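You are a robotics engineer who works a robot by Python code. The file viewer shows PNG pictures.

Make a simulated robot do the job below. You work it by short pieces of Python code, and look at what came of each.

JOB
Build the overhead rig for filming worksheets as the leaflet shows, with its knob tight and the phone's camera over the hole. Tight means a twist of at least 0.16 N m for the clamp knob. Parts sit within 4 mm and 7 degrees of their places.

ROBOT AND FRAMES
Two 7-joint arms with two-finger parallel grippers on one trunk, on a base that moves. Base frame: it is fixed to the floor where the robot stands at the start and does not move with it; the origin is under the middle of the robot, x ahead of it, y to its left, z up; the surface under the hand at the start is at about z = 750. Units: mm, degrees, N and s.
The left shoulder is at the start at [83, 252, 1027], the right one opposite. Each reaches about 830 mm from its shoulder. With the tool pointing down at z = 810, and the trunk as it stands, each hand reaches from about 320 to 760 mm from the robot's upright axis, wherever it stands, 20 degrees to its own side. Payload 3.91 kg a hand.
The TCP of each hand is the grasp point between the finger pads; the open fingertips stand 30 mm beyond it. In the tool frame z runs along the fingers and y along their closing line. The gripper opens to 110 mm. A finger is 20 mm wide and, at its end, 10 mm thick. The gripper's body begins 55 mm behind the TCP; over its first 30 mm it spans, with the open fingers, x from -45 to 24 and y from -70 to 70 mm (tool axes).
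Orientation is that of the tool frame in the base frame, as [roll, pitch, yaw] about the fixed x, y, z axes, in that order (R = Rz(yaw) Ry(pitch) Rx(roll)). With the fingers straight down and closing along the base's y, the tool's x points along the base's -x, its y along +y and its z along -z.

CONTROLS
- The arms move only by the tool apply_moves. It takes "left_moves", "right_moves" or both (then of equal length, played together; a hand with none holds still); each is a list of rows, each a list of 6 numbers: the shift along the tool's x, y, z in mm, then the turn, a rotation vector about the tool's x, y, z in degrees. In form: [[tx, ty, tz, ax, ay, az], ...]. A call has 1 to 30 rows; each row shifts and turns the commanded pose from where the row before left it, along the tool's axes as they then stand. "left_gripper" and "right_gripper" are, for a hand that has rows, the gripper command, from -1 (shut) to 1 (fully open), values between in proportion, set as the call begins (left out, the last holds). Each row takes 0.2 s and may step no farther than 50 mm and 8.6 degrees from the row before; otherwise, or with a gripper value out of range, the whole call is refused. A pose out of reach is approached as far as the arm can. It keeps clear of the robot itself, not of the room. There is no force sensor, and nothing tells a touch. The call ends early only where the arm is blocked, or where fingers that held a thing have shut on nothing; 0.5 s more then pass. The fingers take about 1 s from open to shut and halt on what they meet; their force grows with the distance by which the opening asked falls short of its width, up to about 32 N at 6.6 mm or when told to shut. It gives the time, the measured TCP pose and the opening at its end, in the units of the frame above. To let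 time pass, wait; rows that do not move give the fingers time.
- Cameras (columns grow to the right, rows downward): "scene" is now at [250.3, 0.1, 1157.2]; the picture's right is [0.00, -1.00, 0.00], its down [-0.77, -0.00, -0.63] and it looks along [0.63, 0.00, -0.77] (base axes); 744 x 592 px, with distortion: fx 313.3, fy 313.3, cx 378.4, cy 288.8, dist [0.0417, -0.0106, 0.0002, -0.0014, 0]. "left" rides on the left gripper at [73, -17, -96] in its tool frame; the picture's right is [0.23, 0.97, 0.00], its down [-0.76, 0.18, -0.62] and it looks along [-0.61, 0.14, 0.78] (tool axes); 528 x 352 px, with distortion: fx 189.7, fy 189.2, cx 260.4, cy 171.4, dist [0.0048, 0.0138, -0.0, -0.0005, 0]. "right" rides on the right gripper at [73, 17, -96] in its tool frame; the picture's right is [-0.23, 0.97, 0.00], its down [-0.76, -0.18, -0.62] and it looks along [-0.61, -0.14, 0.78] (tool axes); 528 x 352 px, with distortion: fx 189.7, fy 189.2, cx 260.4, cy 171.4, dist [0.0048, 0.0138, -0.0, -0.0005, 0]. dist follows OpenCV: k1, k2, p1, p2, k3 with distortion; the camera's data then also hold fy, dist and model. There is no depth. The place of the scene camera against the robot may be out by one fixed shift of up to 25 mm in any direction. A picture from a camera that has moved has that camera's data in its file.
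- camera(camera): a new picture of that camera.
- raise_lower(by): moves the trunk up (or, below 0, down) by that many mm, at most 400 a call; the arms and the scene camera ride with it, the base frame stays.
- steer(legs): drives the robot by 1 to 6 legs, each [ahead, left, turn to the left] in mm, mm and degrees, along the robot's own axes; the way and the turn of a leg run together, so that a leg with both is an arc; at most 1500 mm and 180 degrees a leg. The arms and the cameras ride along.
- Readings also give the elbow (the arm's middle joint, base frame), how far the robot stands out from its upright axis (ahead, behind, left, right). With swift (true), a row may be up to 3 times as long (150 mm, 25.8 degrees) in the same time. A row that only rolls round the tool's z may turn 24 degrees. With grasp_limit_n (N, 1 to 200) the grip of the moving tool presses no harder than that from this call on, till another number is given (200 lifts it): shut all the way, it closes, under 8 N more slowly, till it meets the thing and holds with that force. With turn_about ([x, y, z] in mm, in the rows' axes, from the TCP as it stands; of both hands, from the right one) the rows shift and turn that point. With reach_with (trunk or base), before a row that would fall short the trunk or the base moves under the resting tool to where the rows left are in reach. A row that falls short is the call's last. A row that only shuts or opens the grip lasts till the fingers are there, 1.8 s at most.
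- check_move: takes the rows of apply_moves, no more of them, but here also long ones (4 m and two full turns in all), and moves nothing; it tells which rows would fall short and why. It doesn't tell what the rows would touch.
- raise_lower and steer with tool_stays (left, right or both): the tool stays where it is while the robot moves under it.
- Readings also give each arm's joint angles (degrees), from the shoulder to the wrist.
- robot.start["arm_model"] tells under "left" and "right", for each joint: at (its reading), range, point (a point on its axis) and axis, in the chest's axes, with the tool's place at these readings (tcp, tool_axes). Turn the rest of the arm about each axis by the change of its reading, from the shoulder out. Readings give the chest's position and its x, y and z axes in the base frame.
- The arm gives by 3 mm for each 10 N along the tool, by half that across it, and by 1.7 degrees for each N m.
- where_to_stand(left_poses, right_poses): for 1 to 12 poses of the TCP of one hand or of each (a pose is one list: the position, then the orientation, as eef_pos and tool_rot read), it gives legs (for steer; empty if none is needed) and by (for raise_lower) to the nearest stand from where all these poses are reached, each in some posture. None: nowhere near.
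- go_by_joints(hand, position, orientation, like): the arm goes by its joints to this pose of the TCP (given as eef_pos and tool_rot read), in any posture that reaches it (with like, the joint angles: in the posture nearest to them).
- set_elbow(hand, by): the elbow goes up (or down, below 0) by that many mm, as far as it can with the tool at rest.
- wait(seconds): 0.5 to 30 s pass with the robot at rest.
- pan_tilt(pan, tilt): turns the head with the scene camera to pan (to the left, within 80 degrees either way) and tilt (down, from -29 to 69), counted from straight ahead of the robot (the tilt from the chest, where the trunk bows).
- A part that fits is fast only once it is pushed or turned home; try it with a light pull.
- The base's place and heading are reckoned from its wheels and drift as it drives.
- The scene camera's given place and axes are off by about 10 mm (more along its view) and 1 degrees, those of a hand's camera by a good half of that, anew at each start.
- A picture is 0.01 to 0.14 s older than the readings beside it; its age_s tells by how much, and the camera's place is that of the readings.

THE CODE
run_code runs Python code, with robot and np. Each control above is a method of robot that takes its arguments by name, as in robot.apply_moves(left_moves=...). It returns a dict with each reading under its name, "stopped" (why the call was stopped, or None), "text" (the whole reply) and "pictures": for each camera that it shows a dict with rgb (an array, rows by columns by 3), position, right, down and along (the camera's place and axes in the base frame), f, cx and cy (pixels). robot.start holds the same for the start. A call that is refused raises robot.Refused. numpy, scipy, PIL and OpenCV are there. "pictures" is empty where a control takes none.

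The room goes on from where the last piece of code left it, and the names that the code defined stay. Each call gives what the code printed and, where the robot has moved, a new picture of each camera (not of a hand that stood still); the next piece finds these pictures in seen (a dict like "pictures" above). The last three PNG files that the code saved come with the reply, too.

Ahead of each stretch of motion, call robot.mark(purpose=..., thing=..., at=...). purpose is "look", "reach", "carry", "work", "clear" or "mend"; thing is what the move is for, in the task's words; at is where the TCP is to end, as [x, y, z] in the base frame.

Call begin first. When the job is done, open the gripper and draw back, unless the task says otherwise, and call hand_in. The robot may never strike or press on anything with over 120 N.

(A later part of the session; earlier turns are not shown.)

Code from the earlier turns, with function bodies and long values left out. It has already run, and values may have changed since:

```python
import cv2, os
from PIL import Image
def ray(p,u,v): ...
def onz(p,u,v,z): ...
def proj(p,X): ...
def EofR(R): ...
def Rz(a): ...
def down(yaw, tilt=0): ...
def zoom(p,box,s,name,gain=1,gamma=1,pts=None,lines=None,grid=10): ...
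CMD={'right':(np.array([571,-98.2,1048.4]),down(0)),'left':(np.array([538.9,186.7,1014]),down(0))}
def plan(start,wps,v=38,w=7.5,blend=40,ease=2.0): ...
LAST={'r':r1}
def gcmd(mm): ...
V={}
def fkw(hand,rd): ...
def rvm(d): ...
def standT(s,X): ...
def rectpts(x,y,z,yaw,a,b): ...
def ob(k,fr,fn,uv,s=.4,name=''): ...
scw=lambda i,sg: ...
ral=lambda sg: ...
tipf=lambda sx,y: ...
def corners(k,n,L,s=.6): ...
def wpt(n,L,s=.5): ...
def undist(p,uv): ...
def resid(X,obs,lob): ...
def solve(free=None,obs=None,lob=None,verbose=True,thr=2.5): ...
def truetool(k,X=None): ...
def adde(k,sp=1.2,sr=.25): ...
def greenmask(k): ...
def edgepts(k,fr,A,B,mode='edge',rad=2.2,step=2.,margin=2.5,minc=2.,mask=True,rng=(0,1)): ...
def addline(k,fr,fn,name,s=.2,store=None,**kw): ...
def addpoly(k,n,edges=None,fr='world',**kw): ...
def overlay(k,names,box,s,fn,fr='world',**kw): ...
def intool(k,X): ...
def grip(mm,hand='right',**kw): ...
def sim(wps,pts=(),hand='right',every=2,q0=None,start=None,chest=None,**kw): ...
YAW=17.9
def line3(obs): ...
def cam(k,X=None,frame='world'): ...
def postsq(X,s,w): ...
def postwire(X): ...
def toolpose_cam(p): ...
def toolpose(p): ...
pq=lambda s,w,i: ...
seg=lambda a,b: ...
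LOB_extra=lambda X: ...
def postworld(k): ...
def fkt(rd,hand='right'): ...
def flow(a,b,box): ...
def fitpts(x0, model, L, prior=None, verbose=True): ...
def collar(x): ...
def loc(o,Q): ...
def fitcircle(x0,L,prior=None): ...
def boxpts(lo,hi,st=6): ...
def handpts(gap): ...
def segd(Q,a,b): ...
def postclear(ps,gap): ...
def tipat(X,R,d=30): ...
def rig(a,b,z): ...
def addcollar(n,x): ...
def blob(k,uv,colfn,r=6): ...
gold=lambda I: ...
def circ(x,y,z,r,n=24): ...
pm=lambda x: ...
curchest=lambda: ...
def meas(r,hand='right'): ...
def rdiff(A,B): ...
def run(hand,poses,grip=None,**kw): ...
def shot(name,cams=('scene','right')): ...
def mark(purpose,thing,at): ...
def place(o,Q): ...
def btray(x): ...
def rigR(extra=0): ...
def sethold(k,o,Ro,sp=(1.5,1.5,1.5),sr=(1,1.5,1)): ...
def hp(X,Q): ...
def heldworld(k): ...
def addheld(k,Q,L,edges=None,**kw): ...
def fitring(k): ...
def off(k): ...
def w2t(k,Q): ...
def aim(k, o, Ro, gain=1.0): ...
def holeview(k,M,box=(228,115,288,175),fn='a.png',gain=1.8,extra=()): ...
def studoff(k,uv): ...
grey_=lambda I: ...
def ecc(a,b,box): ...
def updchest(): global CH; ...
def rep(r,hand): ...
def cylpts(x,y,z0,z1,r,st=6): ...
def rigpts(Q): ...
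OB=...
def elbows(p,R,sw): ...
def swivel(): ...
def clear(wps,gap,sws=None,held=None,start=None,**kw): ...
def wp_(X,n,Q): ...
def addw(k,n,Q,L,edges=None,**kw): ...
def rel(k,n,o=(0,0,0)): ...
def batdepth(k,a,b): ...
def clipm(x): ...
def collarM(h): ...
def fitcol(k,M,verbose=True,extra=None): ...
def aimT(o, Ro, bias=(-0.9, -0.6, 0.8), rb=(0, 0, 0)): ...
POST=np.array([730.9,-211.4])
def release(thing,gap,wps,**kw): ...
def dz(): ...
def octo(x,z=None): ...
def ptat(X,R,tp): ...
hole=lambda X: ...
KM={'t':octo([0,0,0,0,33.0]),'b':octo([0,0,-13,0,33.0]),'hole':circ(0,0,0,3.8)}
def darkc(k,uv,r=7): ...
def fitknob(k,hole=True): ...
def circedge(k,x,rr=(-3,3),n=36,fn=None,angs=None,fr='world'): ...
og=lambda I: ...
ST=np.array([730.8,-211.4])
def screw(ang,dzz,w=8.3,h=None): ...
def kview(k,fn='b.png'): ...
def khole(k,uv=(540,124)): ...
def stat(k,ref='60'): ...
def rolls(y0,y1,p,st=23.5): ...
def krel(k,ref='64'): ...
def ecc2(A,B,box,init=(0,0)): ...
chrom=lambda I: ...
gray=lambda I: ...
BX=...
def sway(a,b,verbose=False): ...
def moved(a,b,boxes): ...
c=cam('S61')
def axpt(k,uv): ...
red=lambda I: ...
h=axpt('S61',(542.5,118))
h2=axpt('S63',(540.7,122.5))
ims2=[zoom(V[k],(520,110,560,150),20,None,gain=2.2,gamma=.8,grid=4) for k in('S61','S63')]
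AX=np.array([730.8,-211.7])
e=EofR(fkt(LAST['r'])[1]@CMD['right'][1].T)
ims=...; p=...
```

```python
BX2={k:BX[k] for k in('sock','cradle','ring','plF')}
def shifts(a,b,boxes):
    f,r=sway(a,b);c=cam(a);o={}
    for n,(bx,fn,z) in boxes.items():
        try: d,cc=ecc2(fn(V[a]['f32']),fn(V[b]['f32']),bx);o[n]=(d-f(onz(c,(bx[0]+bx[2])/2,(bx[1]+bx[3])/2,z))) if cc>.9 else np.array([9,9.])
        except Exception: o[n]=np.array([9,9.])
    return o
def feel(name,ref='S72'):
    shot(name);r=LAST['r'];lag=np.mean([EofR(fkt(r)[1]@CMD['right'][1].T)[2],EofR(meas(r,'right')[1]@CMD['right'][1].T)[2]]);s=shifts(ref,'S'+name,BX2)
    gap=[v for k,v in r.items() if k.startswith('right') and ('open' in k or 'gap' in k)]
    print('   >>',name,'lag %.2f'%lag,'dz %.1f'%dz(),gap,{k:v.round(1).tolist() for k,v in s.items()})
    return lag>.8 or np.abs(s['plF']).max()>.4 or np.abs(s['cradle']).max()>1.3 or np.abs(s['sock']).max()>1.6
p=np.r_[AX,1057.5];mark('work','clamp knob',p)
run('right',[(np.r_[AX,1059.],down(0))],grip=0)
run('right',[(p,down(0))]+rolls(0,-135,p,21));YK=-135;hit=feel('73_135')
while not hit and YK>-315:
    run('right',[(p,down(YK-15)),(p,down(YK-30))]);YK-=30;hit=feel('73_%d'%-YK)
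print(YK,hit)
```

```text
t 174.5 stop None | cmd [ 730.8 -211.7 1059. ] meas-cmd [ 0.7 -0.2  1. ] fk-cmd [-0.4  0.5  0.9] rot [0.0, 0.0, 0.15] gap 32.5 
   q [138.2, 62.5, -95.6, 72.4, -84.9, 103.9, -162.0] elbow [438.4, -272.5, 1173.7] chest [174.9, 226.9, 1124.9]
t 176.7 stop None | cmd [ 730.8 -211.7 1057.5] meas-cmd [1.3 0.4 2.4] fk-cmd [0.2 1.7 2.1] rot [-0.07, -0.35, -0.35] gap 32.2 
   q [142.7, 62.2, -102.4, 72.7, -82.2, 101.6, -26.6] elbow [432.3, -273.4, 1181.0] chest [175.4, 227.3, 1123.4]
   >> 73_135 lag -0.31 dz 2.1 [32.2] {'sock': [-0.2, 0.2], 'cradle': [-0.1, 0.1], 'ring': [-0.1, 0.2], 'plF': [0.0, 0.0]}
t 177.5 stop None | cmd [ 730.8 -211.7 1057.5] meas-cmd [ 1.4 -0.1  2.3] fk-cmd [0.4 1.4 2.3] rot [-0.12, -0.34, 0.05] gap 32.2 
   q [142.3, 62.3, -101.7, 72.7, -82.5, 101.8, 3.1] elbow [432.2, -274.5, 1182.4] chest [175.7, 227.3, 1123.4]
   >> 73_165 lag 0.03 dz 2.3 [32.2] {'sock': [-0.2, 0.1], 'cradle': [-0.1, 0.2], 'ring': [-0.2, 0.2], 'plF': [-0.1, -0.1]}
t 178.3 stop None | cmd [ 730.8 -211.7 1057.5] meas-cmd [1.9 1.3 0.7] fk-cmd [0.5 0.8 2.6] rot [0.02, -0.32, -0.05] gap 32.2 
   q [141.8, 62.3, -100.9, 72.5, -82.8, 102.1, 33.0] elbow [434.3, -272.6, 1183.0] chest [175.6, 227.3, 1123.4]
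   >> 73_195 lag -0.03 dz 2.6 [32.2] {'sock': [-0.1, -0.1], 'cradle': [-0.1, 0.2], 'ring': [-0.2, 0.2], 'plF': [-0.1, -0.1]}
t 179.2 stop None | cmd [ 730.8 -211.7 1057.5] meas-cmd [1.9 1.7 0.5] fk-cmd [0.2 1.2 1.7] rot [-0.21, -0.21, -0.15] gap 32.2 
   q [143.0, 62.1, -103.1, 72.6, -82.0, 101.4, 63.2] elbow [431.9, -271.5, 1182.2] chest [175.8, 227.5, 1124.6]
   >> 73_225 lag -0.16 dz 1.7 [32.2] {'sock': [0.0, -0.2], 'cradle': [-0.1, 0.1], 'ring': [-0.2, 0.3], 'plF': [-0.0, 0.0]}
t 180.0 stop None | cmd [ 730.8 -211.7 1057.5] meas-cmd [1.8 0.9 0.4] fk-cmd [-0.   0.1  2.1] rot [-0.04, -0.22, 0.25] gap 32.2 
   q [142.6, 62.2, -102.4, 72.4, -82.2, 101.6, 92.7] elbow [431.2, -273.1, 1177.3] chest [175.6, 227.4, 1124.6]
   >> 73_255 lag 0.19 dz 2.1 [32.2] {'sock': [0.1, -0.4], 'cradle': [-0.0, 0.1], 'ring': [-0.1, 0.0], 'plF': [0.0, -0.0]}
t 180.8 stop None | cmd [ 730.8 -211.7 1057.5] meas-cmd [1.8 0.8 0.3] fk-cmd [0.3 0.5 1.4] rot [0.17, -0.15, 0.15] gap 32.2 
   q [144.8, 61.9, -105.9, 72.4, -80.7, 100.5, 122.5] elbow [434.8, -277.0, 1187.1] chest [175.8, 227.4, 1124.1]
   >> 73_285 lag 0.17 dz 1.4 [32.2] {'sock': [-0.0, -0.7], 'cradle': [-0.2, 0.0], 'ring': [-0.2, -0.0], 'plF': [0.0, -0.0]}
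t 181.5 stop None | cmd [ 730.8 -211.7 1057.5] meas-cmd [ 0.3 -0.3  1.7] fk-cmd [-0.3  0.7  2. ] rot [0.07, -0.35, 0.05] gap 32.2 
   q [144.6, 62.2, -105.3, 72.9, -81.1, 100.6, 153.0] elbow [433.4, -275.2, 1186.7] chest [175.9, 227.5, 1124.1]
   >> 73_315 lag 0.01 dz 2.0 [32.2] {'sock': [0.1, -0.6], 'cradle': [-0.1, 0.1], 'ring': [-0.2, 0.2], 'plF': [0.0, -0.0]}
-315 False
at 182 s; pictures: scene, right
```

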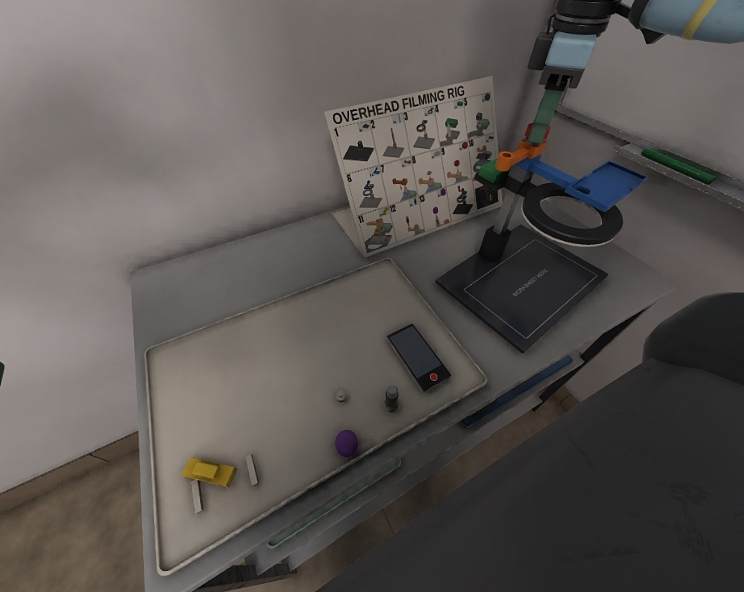

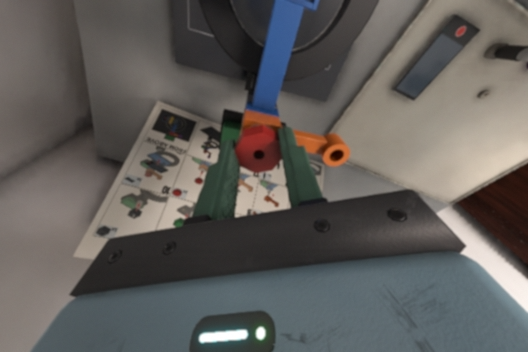

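```python
p=np.r_[AX,1058.];mark('work','clamp knob',p)
run('right',[CMD['right'],(p,down(-315))]+rolls(-315,0,p),grip=47);shot('74');V['R74']['e']='e_R16';moved('S72','S74',BX);fitknob('R74');off('R74')
uv=blob('S74',(539,127),lambda I:np.median(I[...,0])-I[...,0],3);print(axpt('S74',uv).round(2).tolist())
run('right',[(p,down(0))],grip=0);YK=0;hit=feel('75_0','S74')
while not hit and YK>-300:
    run('right',[(p,down(YK-12.5)),(p,down(YK-25))]);YK-=25;hit=feel('75_%d'%-YK,'S74')
print(YK,hit)
```

```text
t 185.6 stop None | cmd [ 730.8 -211.7 1058. ] meas-cmd [-0.   0.1  1.8] fk-cmd [-0.8 -0.1  1.3] rot [-0.2, 0.1, 0.05] gap 47.4 
   q [139.2, 62.5, -97.0, 72.5, -84.5, 103.7, -162.0] elbow [436.6, -275.8, 1175.5] chest [175.8, 227.5, 1124.1]
S74 r0.06 knob -0.16 0.83 (0.99) | sock 0.41 -1.31 (0.99) | cradle -0.18 -0.04 (1.00) | ring -0.09 0.00 (0.97) | bat -0.10 0.07 (0.98) | foot 0.02 0.03 (0.99) | plF -0.02 0.01 (0.99)
rms 0.38 14
  h [-0.48, 0.84, 16.63, -0.49, 0.18, 0.14] +- [0.78, 0.23, 1.09, 0.93, 1.12, 0.94]
  bad: []
held origin in rig [-0.29, 0.48, 1042.07] rot [-0.72, 0.29, -17.85]
[730.85, -211.35, 1038.98]
t 186.4 stop None | cmd [ 730.8 -211.7 1058. ] meas-cmd [0.1 0.2 1.9] fk-cmd [-0.8 -0.2  1.3] rot [-0.1, 0.1, 0.05] gap 32.3 
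   q [139.2, 62.5, -97.0, 72.5, -84.5, 103.7, -161.9] elbow [436.6, -275.8, 1175.5] chest [175.8, 227.4, 1124.1]
   >> 75_0 lag 0.02 dz 1.3 [32.3] {'sock': [-0.1, 0.5], 'cradle': [0.1, 0.0], 'ring': [0.2, -0.2], 'plF': [0.0, -0.0]}
t 187.2 stop None | cmd [ 730.8 -211.7 1058. ] meas-cmd [0.2 0.6 1.8] fk-cmd [-0.8  0.   1.1] rot [0.08, 0.18, -0.05] gap 32.3 
   q [140.6, 62.4, -99.3, 72.4, -83.4, 102.9, -136.8] elbow [435.3, -272.2, 1177.1] chest [175.8, 227.5, 1124.5]
   >> 75_25 lag -0.15 dz 1.1 [32.3] {'sock': [0.1, 0.2], 'cradle': [0.1, 0.1], 'ring': [0.2, -0.1], 'plF': [-0.0, 0.0]}
t 188.0 stop None | cmd [ 730.8 -211.7 1058. ] meas-cmd [1.1 1.  0.3] fk-cmd [-0.5  0.6  1.3] rot [0.23, 0.19, 0.05] gap 32.3 
   q [140.1, 62.4, -98.5, 72.3, -83.5, 103.1, -112.0] elbow [436.1, -273.2, 1174.9] chest [175.8, 227.5, 1124.4]
   >> 75_50 lag 0.01 dz 1.3 [32.3] {'sock': [0.2, -0.1], 'cradle': [0.1, 0.1], 'ring': [0.2, -0.1], 'plF': [-0.1, 0.0]}
t 188.8 stop None | cmd [ 730.8 -211.7 1058. ] meas-cmd [1.6 1.1 0.2] fk-cmd [0.3 0.8 1.4] rot [0.29, 0.08, -0.35] gap 32.3 
   q [139.6, 62.4, -97.7, 72.2, -83.8, 103.2, -86.8] elbow [433.6, -273.0, 1174.5] chest [175.9, 227.7, 1124.4]
   >> 75_75 lag -0.30 dz 1.4 [32.3] {'sock': [0.3, -0.3], 'cradle': [0.1, 0.2], 'ring': [0.3, -0.1], 'plF': [-0.0, 0.1]}
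t 189.5 stop None | cmd [ 730.8 -211.7 1058. ] meas-cmd [0.6 1.  0.9] fk-cmd [0.1 0.5 0.6] rot [0.49, -0.09, 0.15] gap 32.3 
   q [140.6, 62.5, -99.3, 72.4, -83.1, 102.6, -62.2] elbow [434.3, -273.3, 1176.3] chest [176.3, 227.6, 1124.3]
   >> 75_100 lag 0.14 dz 0.6 [32.3] {'sock': [0.3, -0.3], 'cradle': [0.2, 0.1], 'ring': [0.3, -0.0], 'plF': [0.0, 0.0]}
t 190.2 stop None | cmd [ 730.8 -211.7 1058. ] meas-cmd [0.8 1.1 0.9] fk-cmd [0.4 1.  0.9] rot [0.55, -0.26, 0.15] gap 32.3 
   q [140.2, 62.6, -98.6, 72.6, -83.4, 102.6, -37.0] elbow [433.1, -273.4, 1174.5] chest [176.2, 227.6, 1124.3]
   >> 75_125 lag 0.12 dz 0.9 [32.3] {'sock': [0.1, -0.2], 'cradle': [0.4, -0.1], 'ring': [0.3, 0.0], 'plF': [0.0, -0.0]}
t 190.9 stop None | cmd [ 730.8 -211.7 1058. ] meas-cmd [1.  0.9 0.8] fk-cmd [1.1 0.1 1.5] rot [0.34, -0.38, 0.05] gap 32.3 
   q [142.4, 62.5, -101.7, 72.6, -82.3, 101.6, -12.1] elbow [434.4, -274.2, 1180.8] chest [176.7, 227.4, 1122.9]
   >> 75_150 lag 0.01 dz 1.5 [32.3] {'sock': [-0.1, -0.1], 'cradle': [0.4, -0.2], 'ring': [0.2, 0.0], 'plF': [-0.0, -0.1]}
t 191.7 stop None | cmd [ 730.8 -211.7 1058. ] meas-cmd [1.4 0.3 0.2] fk-cmd [1.2 0.4 1.7] rot [0.14, -0.39, 0.55] gap 32.3 
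   q [142.0, 62.4, -101.1, 72.5, -82.6, 101.9, 12.4] elbow [432.7, -275.6, 1178.9] chest [176.6, 227.4, 1122.9]
   >> 75_175 lag 0.53 dz 1.7 [32.3] {'sock': [-0.4, -0.2], 'cradle': [0.5, -0.0], 'ring': [-0.0, 0.1], 'plF': [0.0, -0.1]}
t 192.5 stop None | cmd [ 730.8 -211.7 1058. ] meas-cmd [-0.3  1.1  0.4] fk-cmd [-0.5  1.1  2. ] rot [0.1, 0.28, 1.05] gap 34.8 
   q [143.6, 62.0, -103.7, 72.3, -81.4, 101.6, 36.8] elbow [430.8, -274.7, 1184.9] chest [175.3, 227.5, 1122.3]
   >> 75_200 lag 1.04 dz 2.0 [34.8] {'sock': [-1.4, -0.9], 'cradle': [0.3, -0.1], 'ring': [-0.7, -0.3], 'plF': [0.0, -0.1]}
-200 True
at 192 s; pictures: scene, right
```

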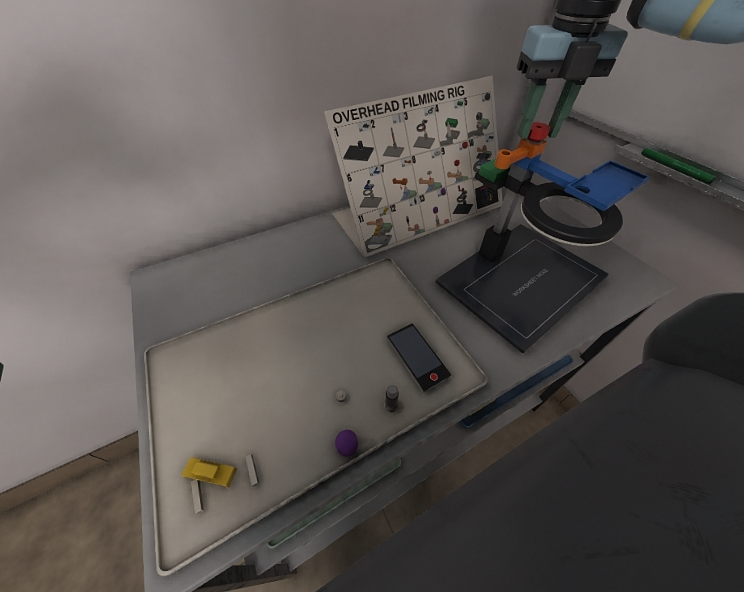

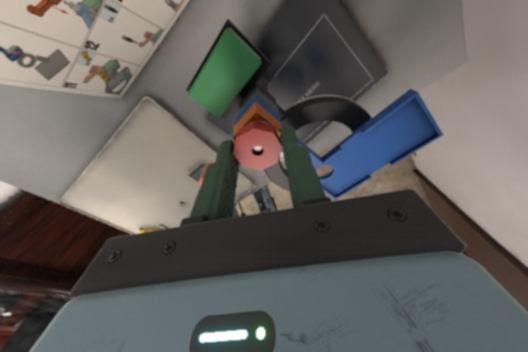

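```python
Image.fromarray(np.hstack([zoom(V['R75_'+k],(220,105,300,185),7,None,gain=1.4,gamma=.8) for k in('150','175','200')])).save('a.png')
ims=[]
for k in('R2','R3','R4','R26','R27','R58'):
    c=cam(k);u=proj(c,rectpts(557,51,762,9.2,140,80));x0,y0=np.clip(u.min(0),0,None).astype(int);x1,y1=np.minimum(u.max(0),[528,352]).astype(int);print(k,c['position'].round(),x0,y0,x1,y1)
for k in [k for k in V if k[0]=='R']:
    c=cam(k);Q=rectpts(557,51,762,9.2,118,57)
    if ((Q-c['position'])@c['along']).min()<10: continue
    u=proj(c,Q)
    if (u>0).all() and (u<[528,352]).all(): print(k,round(cv2.contourArea(u.astype(np.float32))),u.mean(0).round(),c['position'].round())
```

```text
R2 [562.  17. 967.] 215 0 374 101
R3 [566.  20. 903.] 156 0 528 125
R4 [565.  21. 882.] 75 0 528 138
R26 [ 617.   40. 1005.] 215 0 382 71
R27 [609.  49. 872.] 175 0 528 130
R58 [697.  46. 903.] 0 0 528 352
R0 1408 [341. 118.] [ 347.  -79. 1144.]
R5 497 [245. 153.] [ 787. -319. 1022.]
R6 500 [243. 149.] [ 785. -317. 1007.]
R7 480 [236. 127.] [ 785. -317.  946.]
R8 475 [234. 125.] [ 785. -317.  941.]
R9 478 [235. 125.] [ 785. -317.  943.]
R10 508 [241. 125.] [ 790. -335. 1052.]
R12 2559 [236. 249.] [ 629.  230. 1006.]
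R13 2560 [236. 249.] [ 629.  230. 1006.]
R16 937 [163. 190.] [ 744. -223. 1196.]
R17 1007 [158. 192.] [ 748. -224. 1175.]
R18 1037 [155. 193.] [ 748. -225. 1168.]
R19 1469 [130. 207.] [ 749. -224. 1088.]
R20 1490 [129. 209.] [ 748. -226. 1085.]
R21 1474 [130. 208.] [ 749. -225. 1087.]
R22 1514 [128. 210.] [ 747. -225. 1083.]
R23 1484 [129. 208.] [ 749. -225. 1085.]
R24 1475 [129. 208.] [ 749. -225. 1087.]
R25 1137 [148. 181.] [ 715. -235. 1157.]
R29 1106 [131. 154.] [ 871. -186. 1068.]
R30 1119 [129. 157.] [ 871. -187. 1060.]
R31 1128 [129. 159.] [ 871. -185. 1056.]
R32 1114 [130. 156.] [ 871. -186. 1062.]
R33 1124 [129. 159.] [ 871. -185. 1054.]
R34 1111 [130. 156.] [ 871. -187. 1061.]
R35 998 [140. 147.] [ 879. -184. 1100.]
R38 974 [156. 180.] [ 762. -221. 1179.]
R39 1004 [154. 180.] [ 761. -221. 1172.]
R40 1273 [138. 192.] [ 760. -221. 1113.]
R43 930 [160. 183.] [ 758. -222. 1193.]
R44 1037 [153. 187.] [ 757. -222. 1165.]
R45 1209 [143. 194.] [ 756. -222. 1128.]
R46 1025 [152. 164.] [ 728. -229. 1191.]
R47 3818 [359. 301.] [544. 290. 899.]
R48 3810 [358. 301.] [545. 290. 899.]
R53 3489 [267. 271.] [542. 249. 899.]
R54 3489 [267. 271.] [542. 249. 899.]
R65 785 [176. 166.] [ 802. -230. 1160.]
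R66 2675 [438.  53.] [ 666. -249. 1159.]
R68 787 [177. 167.] [ 804. -229. 1157.]
R69 2729 [440.  53.] [ 666. -249. 1157.]
R71 2725 [440.  54.] [ 665. -249. 1157.]
R73_135 2322 [88. 74.] [ 796. -172. 1156.]
R73_165 1025 [147. 147.] [ 806. -210. 1156.]
R73_195 652 [206. 181.] [ 797. -248. 1156.]
R73_225 571 [264. 190.] [ 769. -275. 1155.]
R73_255 673 [321. 177.] [ 732. -287. 1155.]
R73_285 1100 [379. 137.] [ 694. -277. 1155.]
R73_315 2738 [440.  53.] [ 665. -250. 1155.]
R75_150 1446 [119. 117.] [ 804. -192. 1156.]
R75_175 852 [167. 161.] [ 806. -223. 1156.]
R75_200 630 [214. 182.] [ 794. -252. 1155.]
at 192 s; pictures: a.png
```

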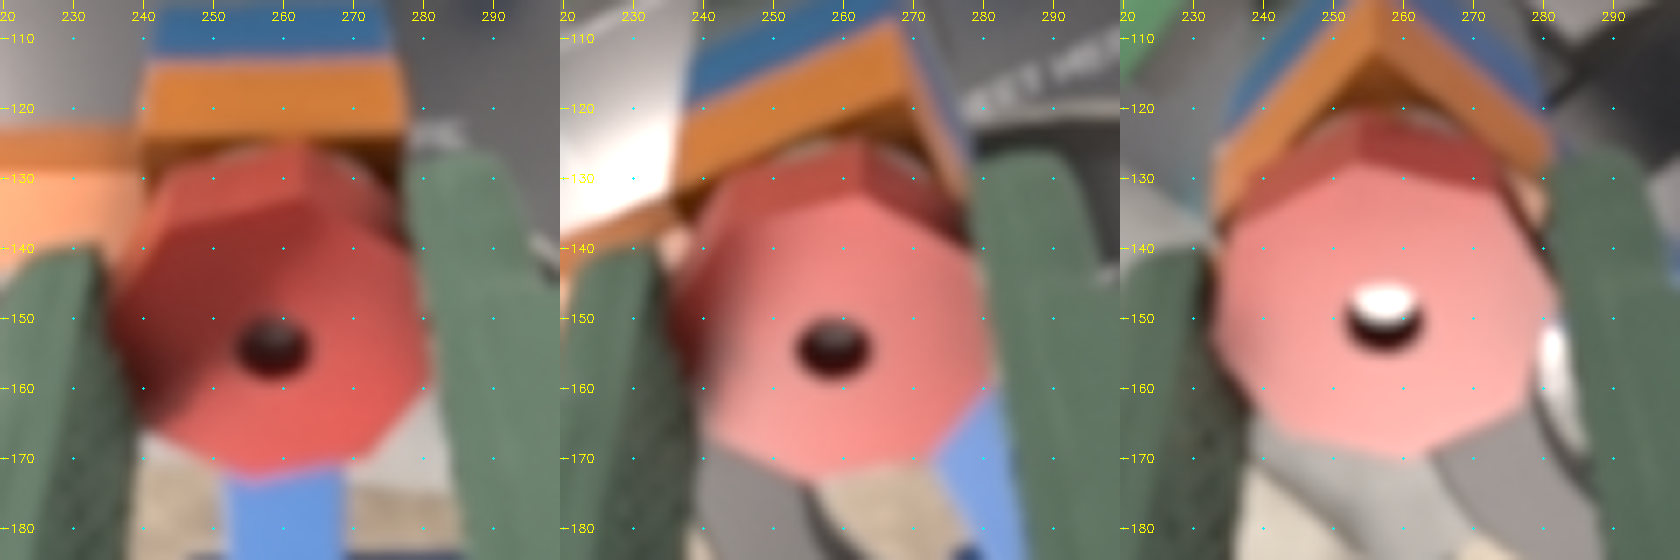

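```python
def crop(k,Q,size=620,m=6,**kw):
    c=cam(k);u=proj(c,Q);H,Wd=c['rgb'].shape[:2];x0,y0=np.clip(u.min(0)-m,0,None).astype(int);x1,y1=np.minimum(u.max(0)+m,[Wd,H]).astype(int);s=min(size/(x1-x0),size/(y1-y0))
    L=kw.pop('polys',[]);a=overlay(k,L,(x0,y0,x1,y1),s,None,**kw);o=np.zeros((size+4,size+4,3),np.uint8);a=a[:size,:size];o[:a.shape[0],:a.shape[1]]=a;cv2.putText(o,k,(size-110,size-8),0,.7,(255,255,255),2);return o
def sheet(ims,fn,n=3):
    ims=list(ims)+[np.zeros_like(ims[0])]*(-len(ims)%n);Image.fromarray(np.vstack([np.hstack(ims[i:i+n]) for i in range(0,len(ims),n)])).save(fn)
for k in V:
    if k[0]=='R' and k[1:3] in('68','69','71','73','75'): V[k]['e']='e_R16'
CQ=np.array([rig(a,b,z) for a in(-153,-88) for b in(-108,19) for z in(974,988)])
sheet([crop(k,CQ,gain=1.5,gamma=.8) for k in('R75_25','R75_50','R75_100','R75_150','R75_200','S74')],'a.png')
PQ=np.vstack([rectpts(557,51,z,9.2,122,61) for z in(752,763)])
sheet([crop(k,PQ,gain=1.7,gamma=.7) for k in('R73_315','R73_135','R47','R53','R12','S74')],'b.png')
```

```text
at 192 s; pictures: a.png, b.png
```

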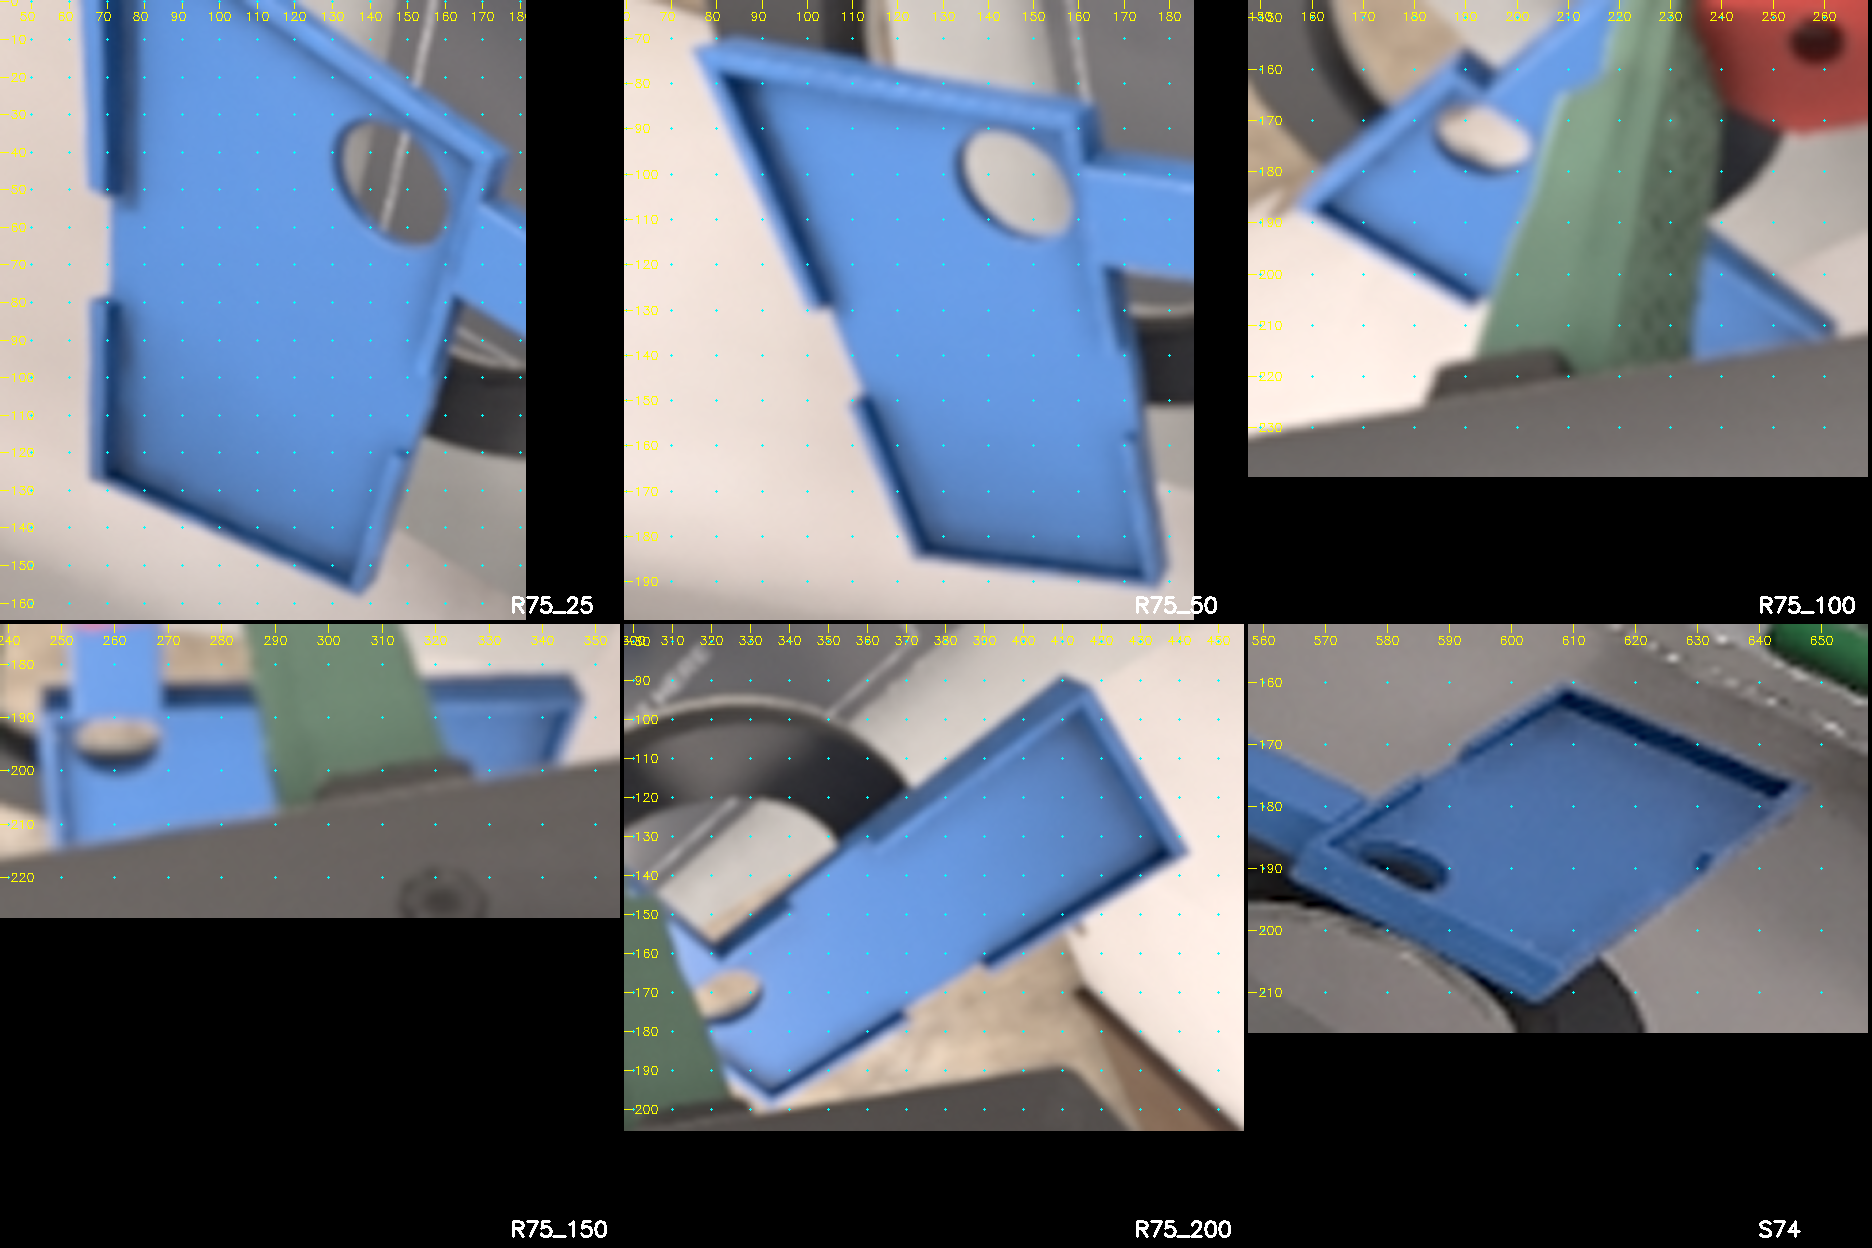

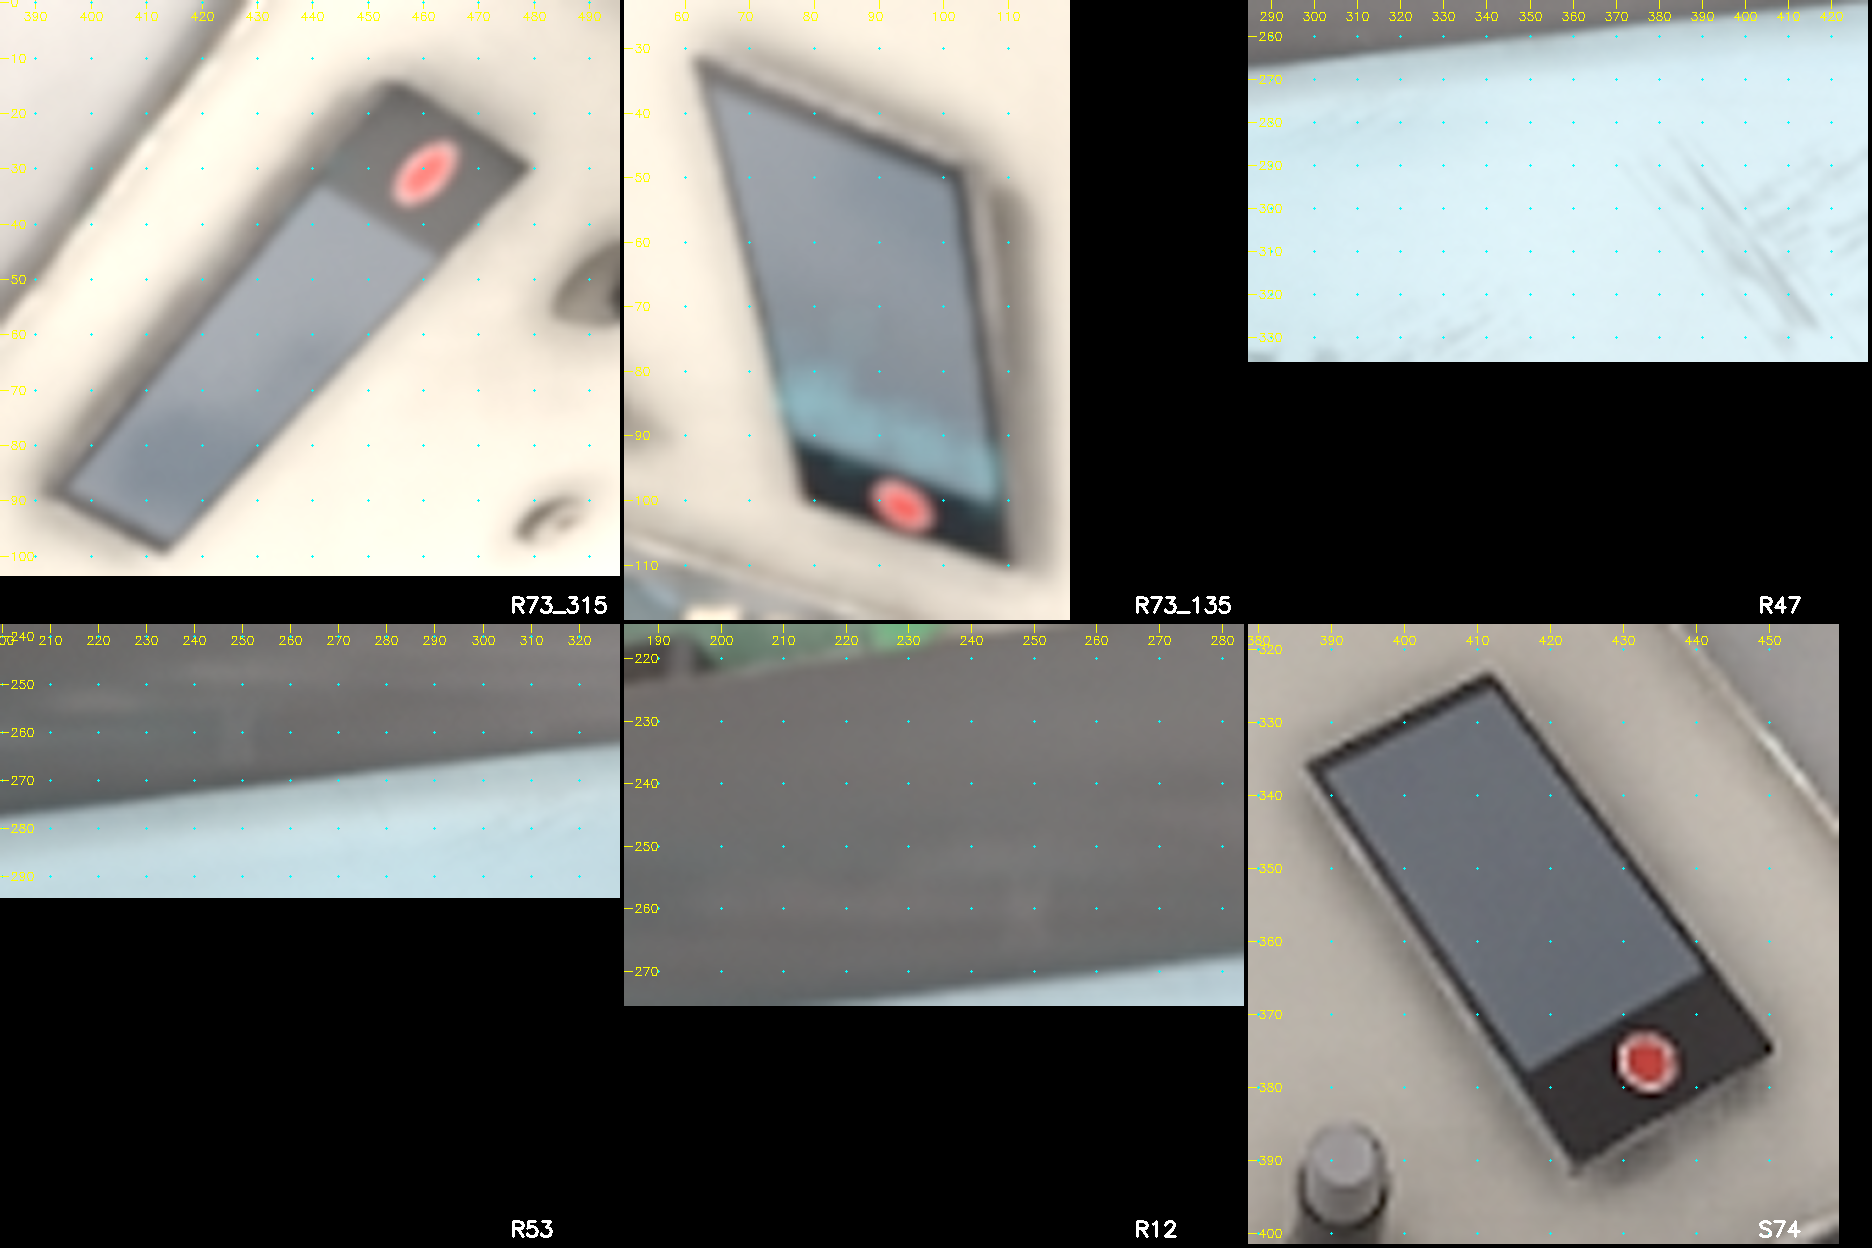

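```python
def crad(x):
    a0,b0,z,rx,ry,rz,Wd,Ln,n,nc=x[:10];w,l=Wd/2,Ln/2
    Q=np.array([[w,l,0],[-w,l,0],[-w,-l,0],[w,-l,0],[-w,nc+n,0],[-w,nc-n,0]])
    return rig(a0,b0,z)+Q@(Rz(YAW)@rvm([rx,ry,rz])).T
Lc=[('R75_50',1,77.5,72.5),('R75_50',0,162.5,87),('R75_50',2,123.3,184.5),('R75_50',3,177.7,191.3),('R75_50',4,101.5,130),('R75_50',5,110,150),
('R75_25',0,175,41),('R75_25',2,65.3,127),('R75_25',3,137.7,158),('R75_25',4,65,50),('R75_25',5,65.2,79),
('R75_200',3,417,93),('R75_200',2,442.5,134.5),('R75_200',1,335.5,199.3),('R75_200',4,372,177),('R75_200',5,391,164.5),('R75_150',3,347.7,186.5),
('S74',3,608,160),('S74',2,647.5,177),('S74',1,608,208),('S74',0,566.5,186)]
xc=fitpts([-120.5,-44.5,984,0,0,0,65,127,14,0],crad,Lc);xc2=fitpts(xc,crad,[l for l in Lc if l[0][0]=='R'])
Lp=[('S74',0,386.5,336),('S74',3,412,323),('S74',2,450.7,375),('S74',1,423.7,391),('R73_315',2,454,14),('R73_315',1,479.5,30),('R73_315',0,413,100),('R73_315',3,391.5,88.5),('R73_135',0,61,31),('R73_135',3,103.5,48),('R73_135',2,111.3,111),('R73_135',1,78,100)]
xp=fitpts([557,51,762,9.2,118,57],lambda x:rectpts(*x),Lp)
sheet([crop(k,CQ,gain=1.5,gamma=.8,polys=[crad(xc)[:4]]) for k in('R75_25','R75_50','R73_225','R73_255','R75_175','S74')],'a.png')
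sheet([crop(k,PQ,gain=1.5,gamma=.7,polys=[rectpts(*xp)]) for k in('R2','R3','R4','R26','R27','S74')],'b.png')
```

```text
[-116.6, -41.6, 987.4, -0.9, -0.2, -0.7, 62.1, 121.8, 11.3, -0.2] rms 1.5 max 5.7
[-115.5, -40.8, 989.6, -0.6, -0.5, -0.9, 61.3, 121.6, 11.4, -0.2] rms 0.91 max 2.6
[562.8, 50.6, 759.3, 9.3, 116.8, 56.8] rms 0.99 max 2.1
at 192 s; pictures: a.png, b.png
```

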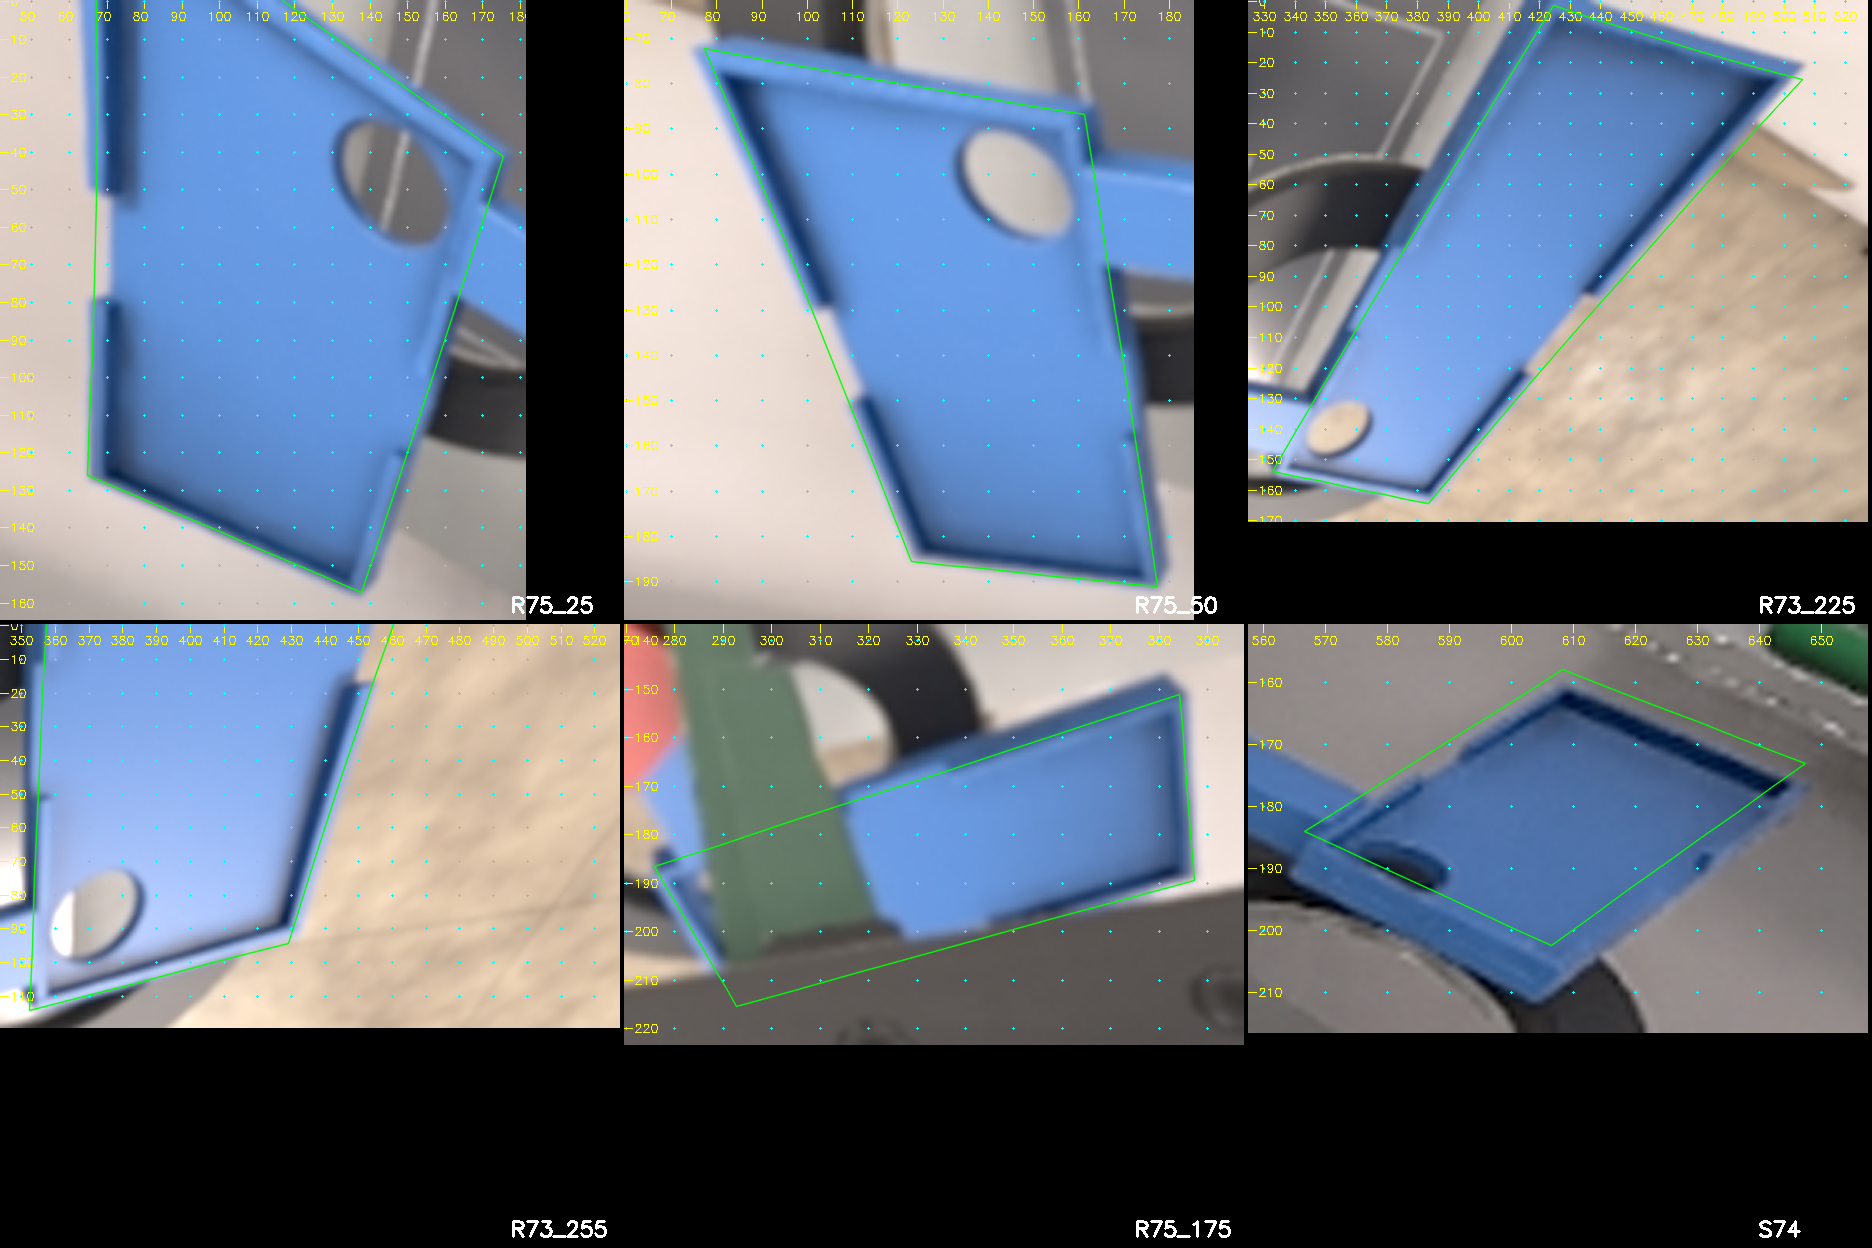

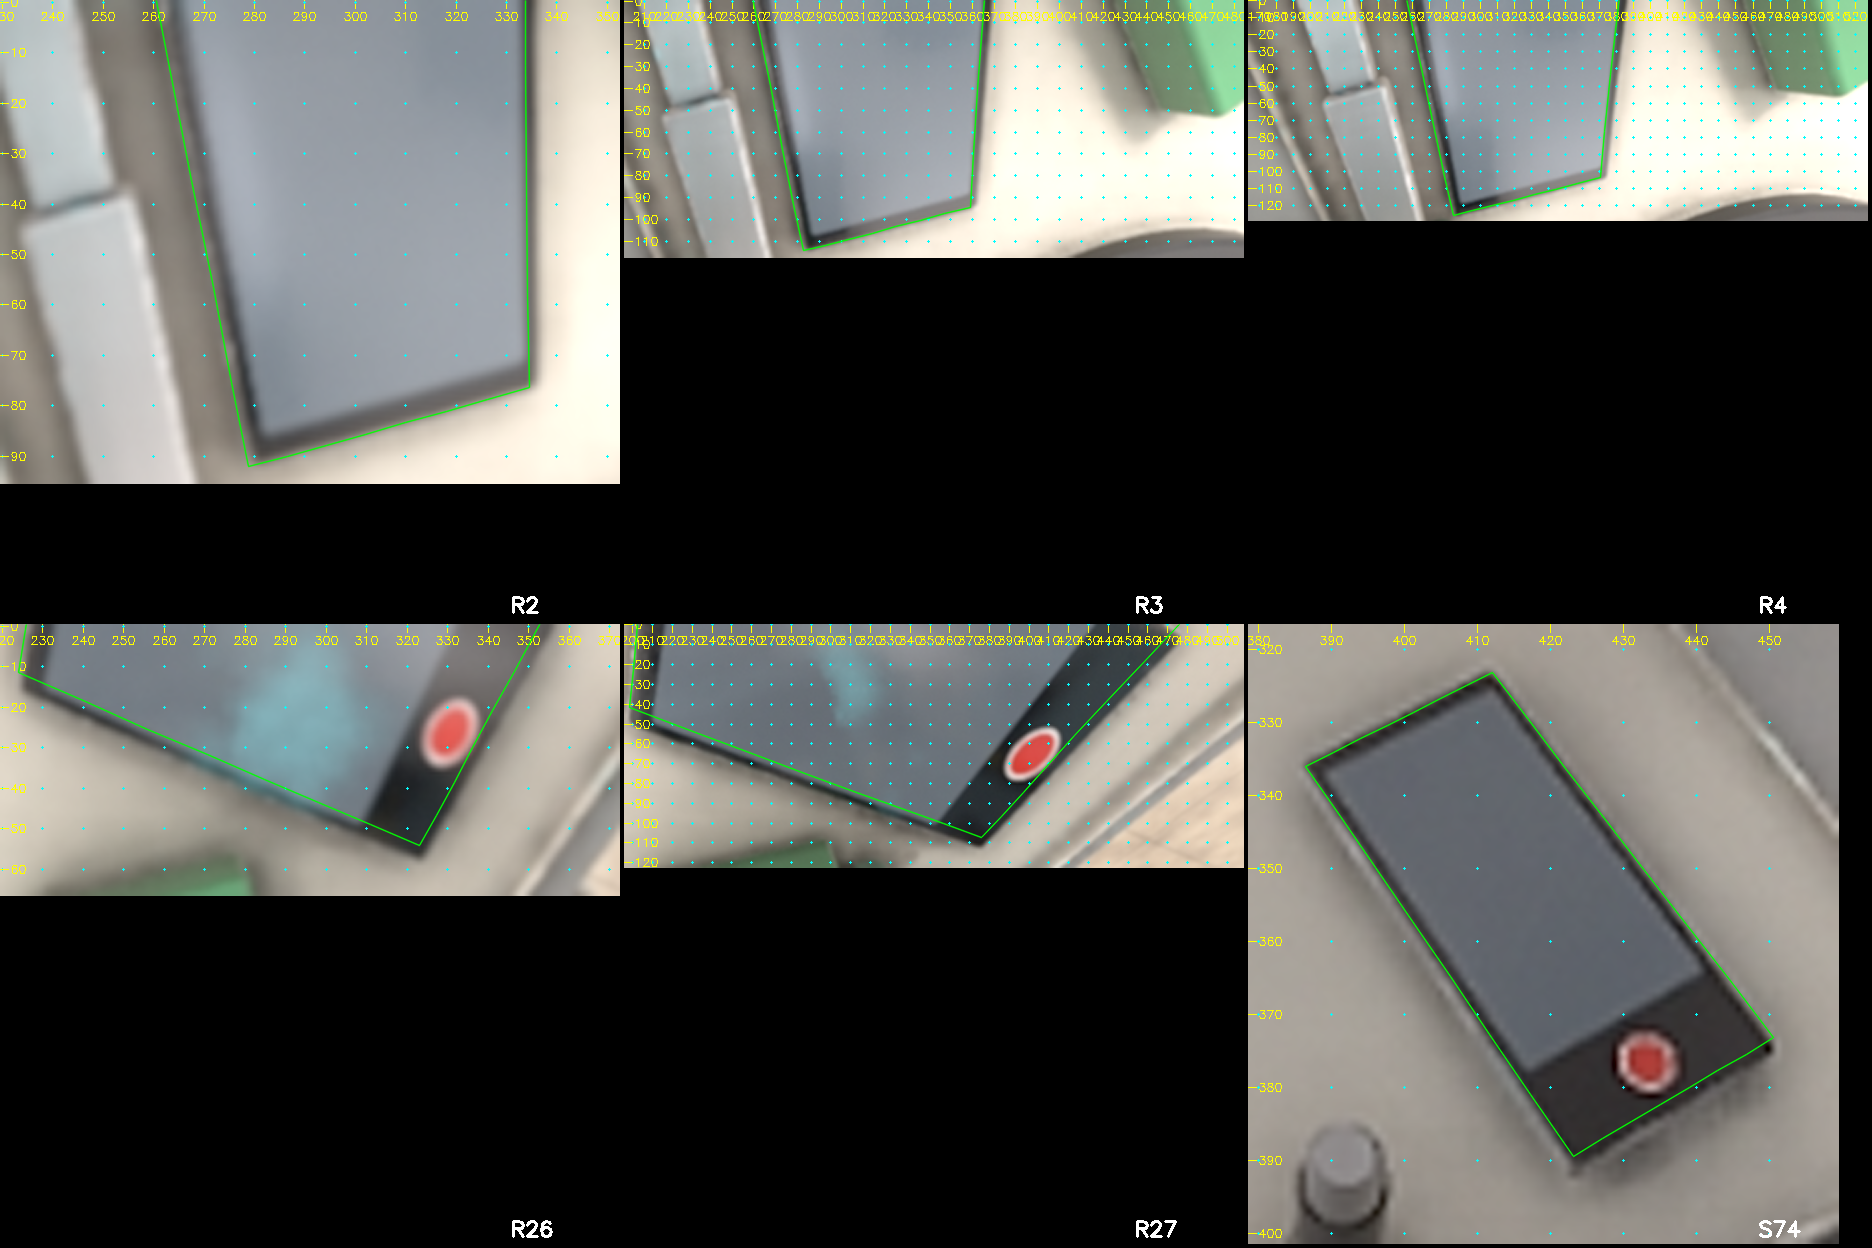

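```python
OB['knob']=cylpts(*POST,1022,1043,18)
Rp=down(-170.8);p0,R0=CMD['right']
W=[(p0+[0,0,30],R0,20),(np.array([640,-70,1075]),down(-185)),(np.array([575,35,920]),Rp),(np.array([561,51.3,825]),Rp)]
sim(W);clear(W,75,blend=30);clear([(np.array([561,51.3,785]),Rp)],75,start=W[-1][:2])
```

```text
0 e0 [ 142.   62. -101.   72.  -83.  103.   38.] el [ 437. -274. 1181.] wr [ 731. -212. 1253.]
2 e0 [142.  62. -96.  74. -83. 107.  39.] el [ 437. -274. 1184.] wr [ 721. -197. 1275.]
4 e0 [141.  64. -93.  91. -80. 107.  48.] el [ 428. -283. 1177.] wr [ 682. -135. 1271.]
6 e0 [139.  64. -91. 104. -77. 105.  55.] el [ 430. -282. 1174.] wr [ 643.  -75. 1259.]
8 e0 [133.  64. -91. 115. -79.  98.  60.] el [ 438. -279. 1158.] wr [ 616.  -31. 1207.]
10 e0 [127.  61. -93. 122. -85.  92.  63.] el [ 454. -268. 1139.] wr [ 592.    8. 1150.]
12 e0 [119.  57. -95. 125. -93.  86.  67.] el [ 471. -252. 1112.] wr [ 572.   38. 1087.]
14 e0 [ 111.   55.  -98.  125. -102.   81.   70.] el [ 478. -242. 1080.] wr [ 562.   50. 1024.]
15 e0 [ 109.   54.  -98.  124. -104.   80.   71.] el [ 479. -240. 1074.] wr [ 561.   51. 1015.]
hand {'fing/post': 29, 'fing/cradle': 38, 'fing/marm': 21, 'fing/knob': 13}
  swivel -15 arm clearance 39 at 42/43
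  swivel 0 arm clearance 53 at 42/43
  swivel 15 arm clearance 87 at 42/43
hand {'body/mic': 40}
  swivel -15 arm clearance 38 at 2/6
  swivel 0 arm clearance 43 at 5/6
  swivel 15 arm clearance 66 at 5/6
at 192 s; pictures: none, as the robot has not moved
```

```python
mark('clear','clamp knob',W[0][0])
ps=plan(CMD['right'],W,blend=30)
run('right',[CMD['right']],grip=50);shot('76');V['R76']['e']='e_R16'
mark('reach','phone',[561,51.3,785]);run('right',ps,grip=76);shot('77');moved('S74','S77',BX)
overlay('R77',[rectpts(*xp)],(130,0,390,240),4,'a.png',gain=1.5,gamma=.8,grid=20);zoom(V['S77'],(440,40,680,260),4,'b.png',gain=1.6,gamma=.8,grid=20)
```

```text
t 193.0 stop None | cmd [ 730.8 -211.7 1058. ] meas-cmd [ 0.3  0.2 -0.3] fk-cmd [-0.5 -0.2  1.3] rot [0.1, 0.28, -0.15] gap 49.9 
   q [143.5, 62.0, -103.7, 72.1, -81.4, 101.7, 37.6] elbow [434.2, -273.7, 1183.8] chest [175.4, 227.2, 1122.3]
t 196.6 stop None | cmd [561.   51.3 825. ] meas-cmd [ 0.2 -0.5  0.3] fk-cmd [-0.8 -0.7  1.3] rot [0.08, 0.11, -0.05] gap 76.0 
   q [121.4, 52.2, -112.4, 124.4, -100.3, 72.5, 72.4] elbow [485.2, -230.8, 1111.9] chest [175.3, 228.6, 1125.4]
S77 r0.01 knob -0.54 0.14 (0.92) | sock -1.98 -2.90 (0.55) | cradle 5.54 -10.25 (0.39) | ring 5.58 0.92 (0.27) | bat -5.52 -12.08 (0.46) | foot 3.79 4.03 (0.72) | plF -0.02 0.03 (0.99)
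at 197 s; pictures: scene, right, a.png, b.png
```

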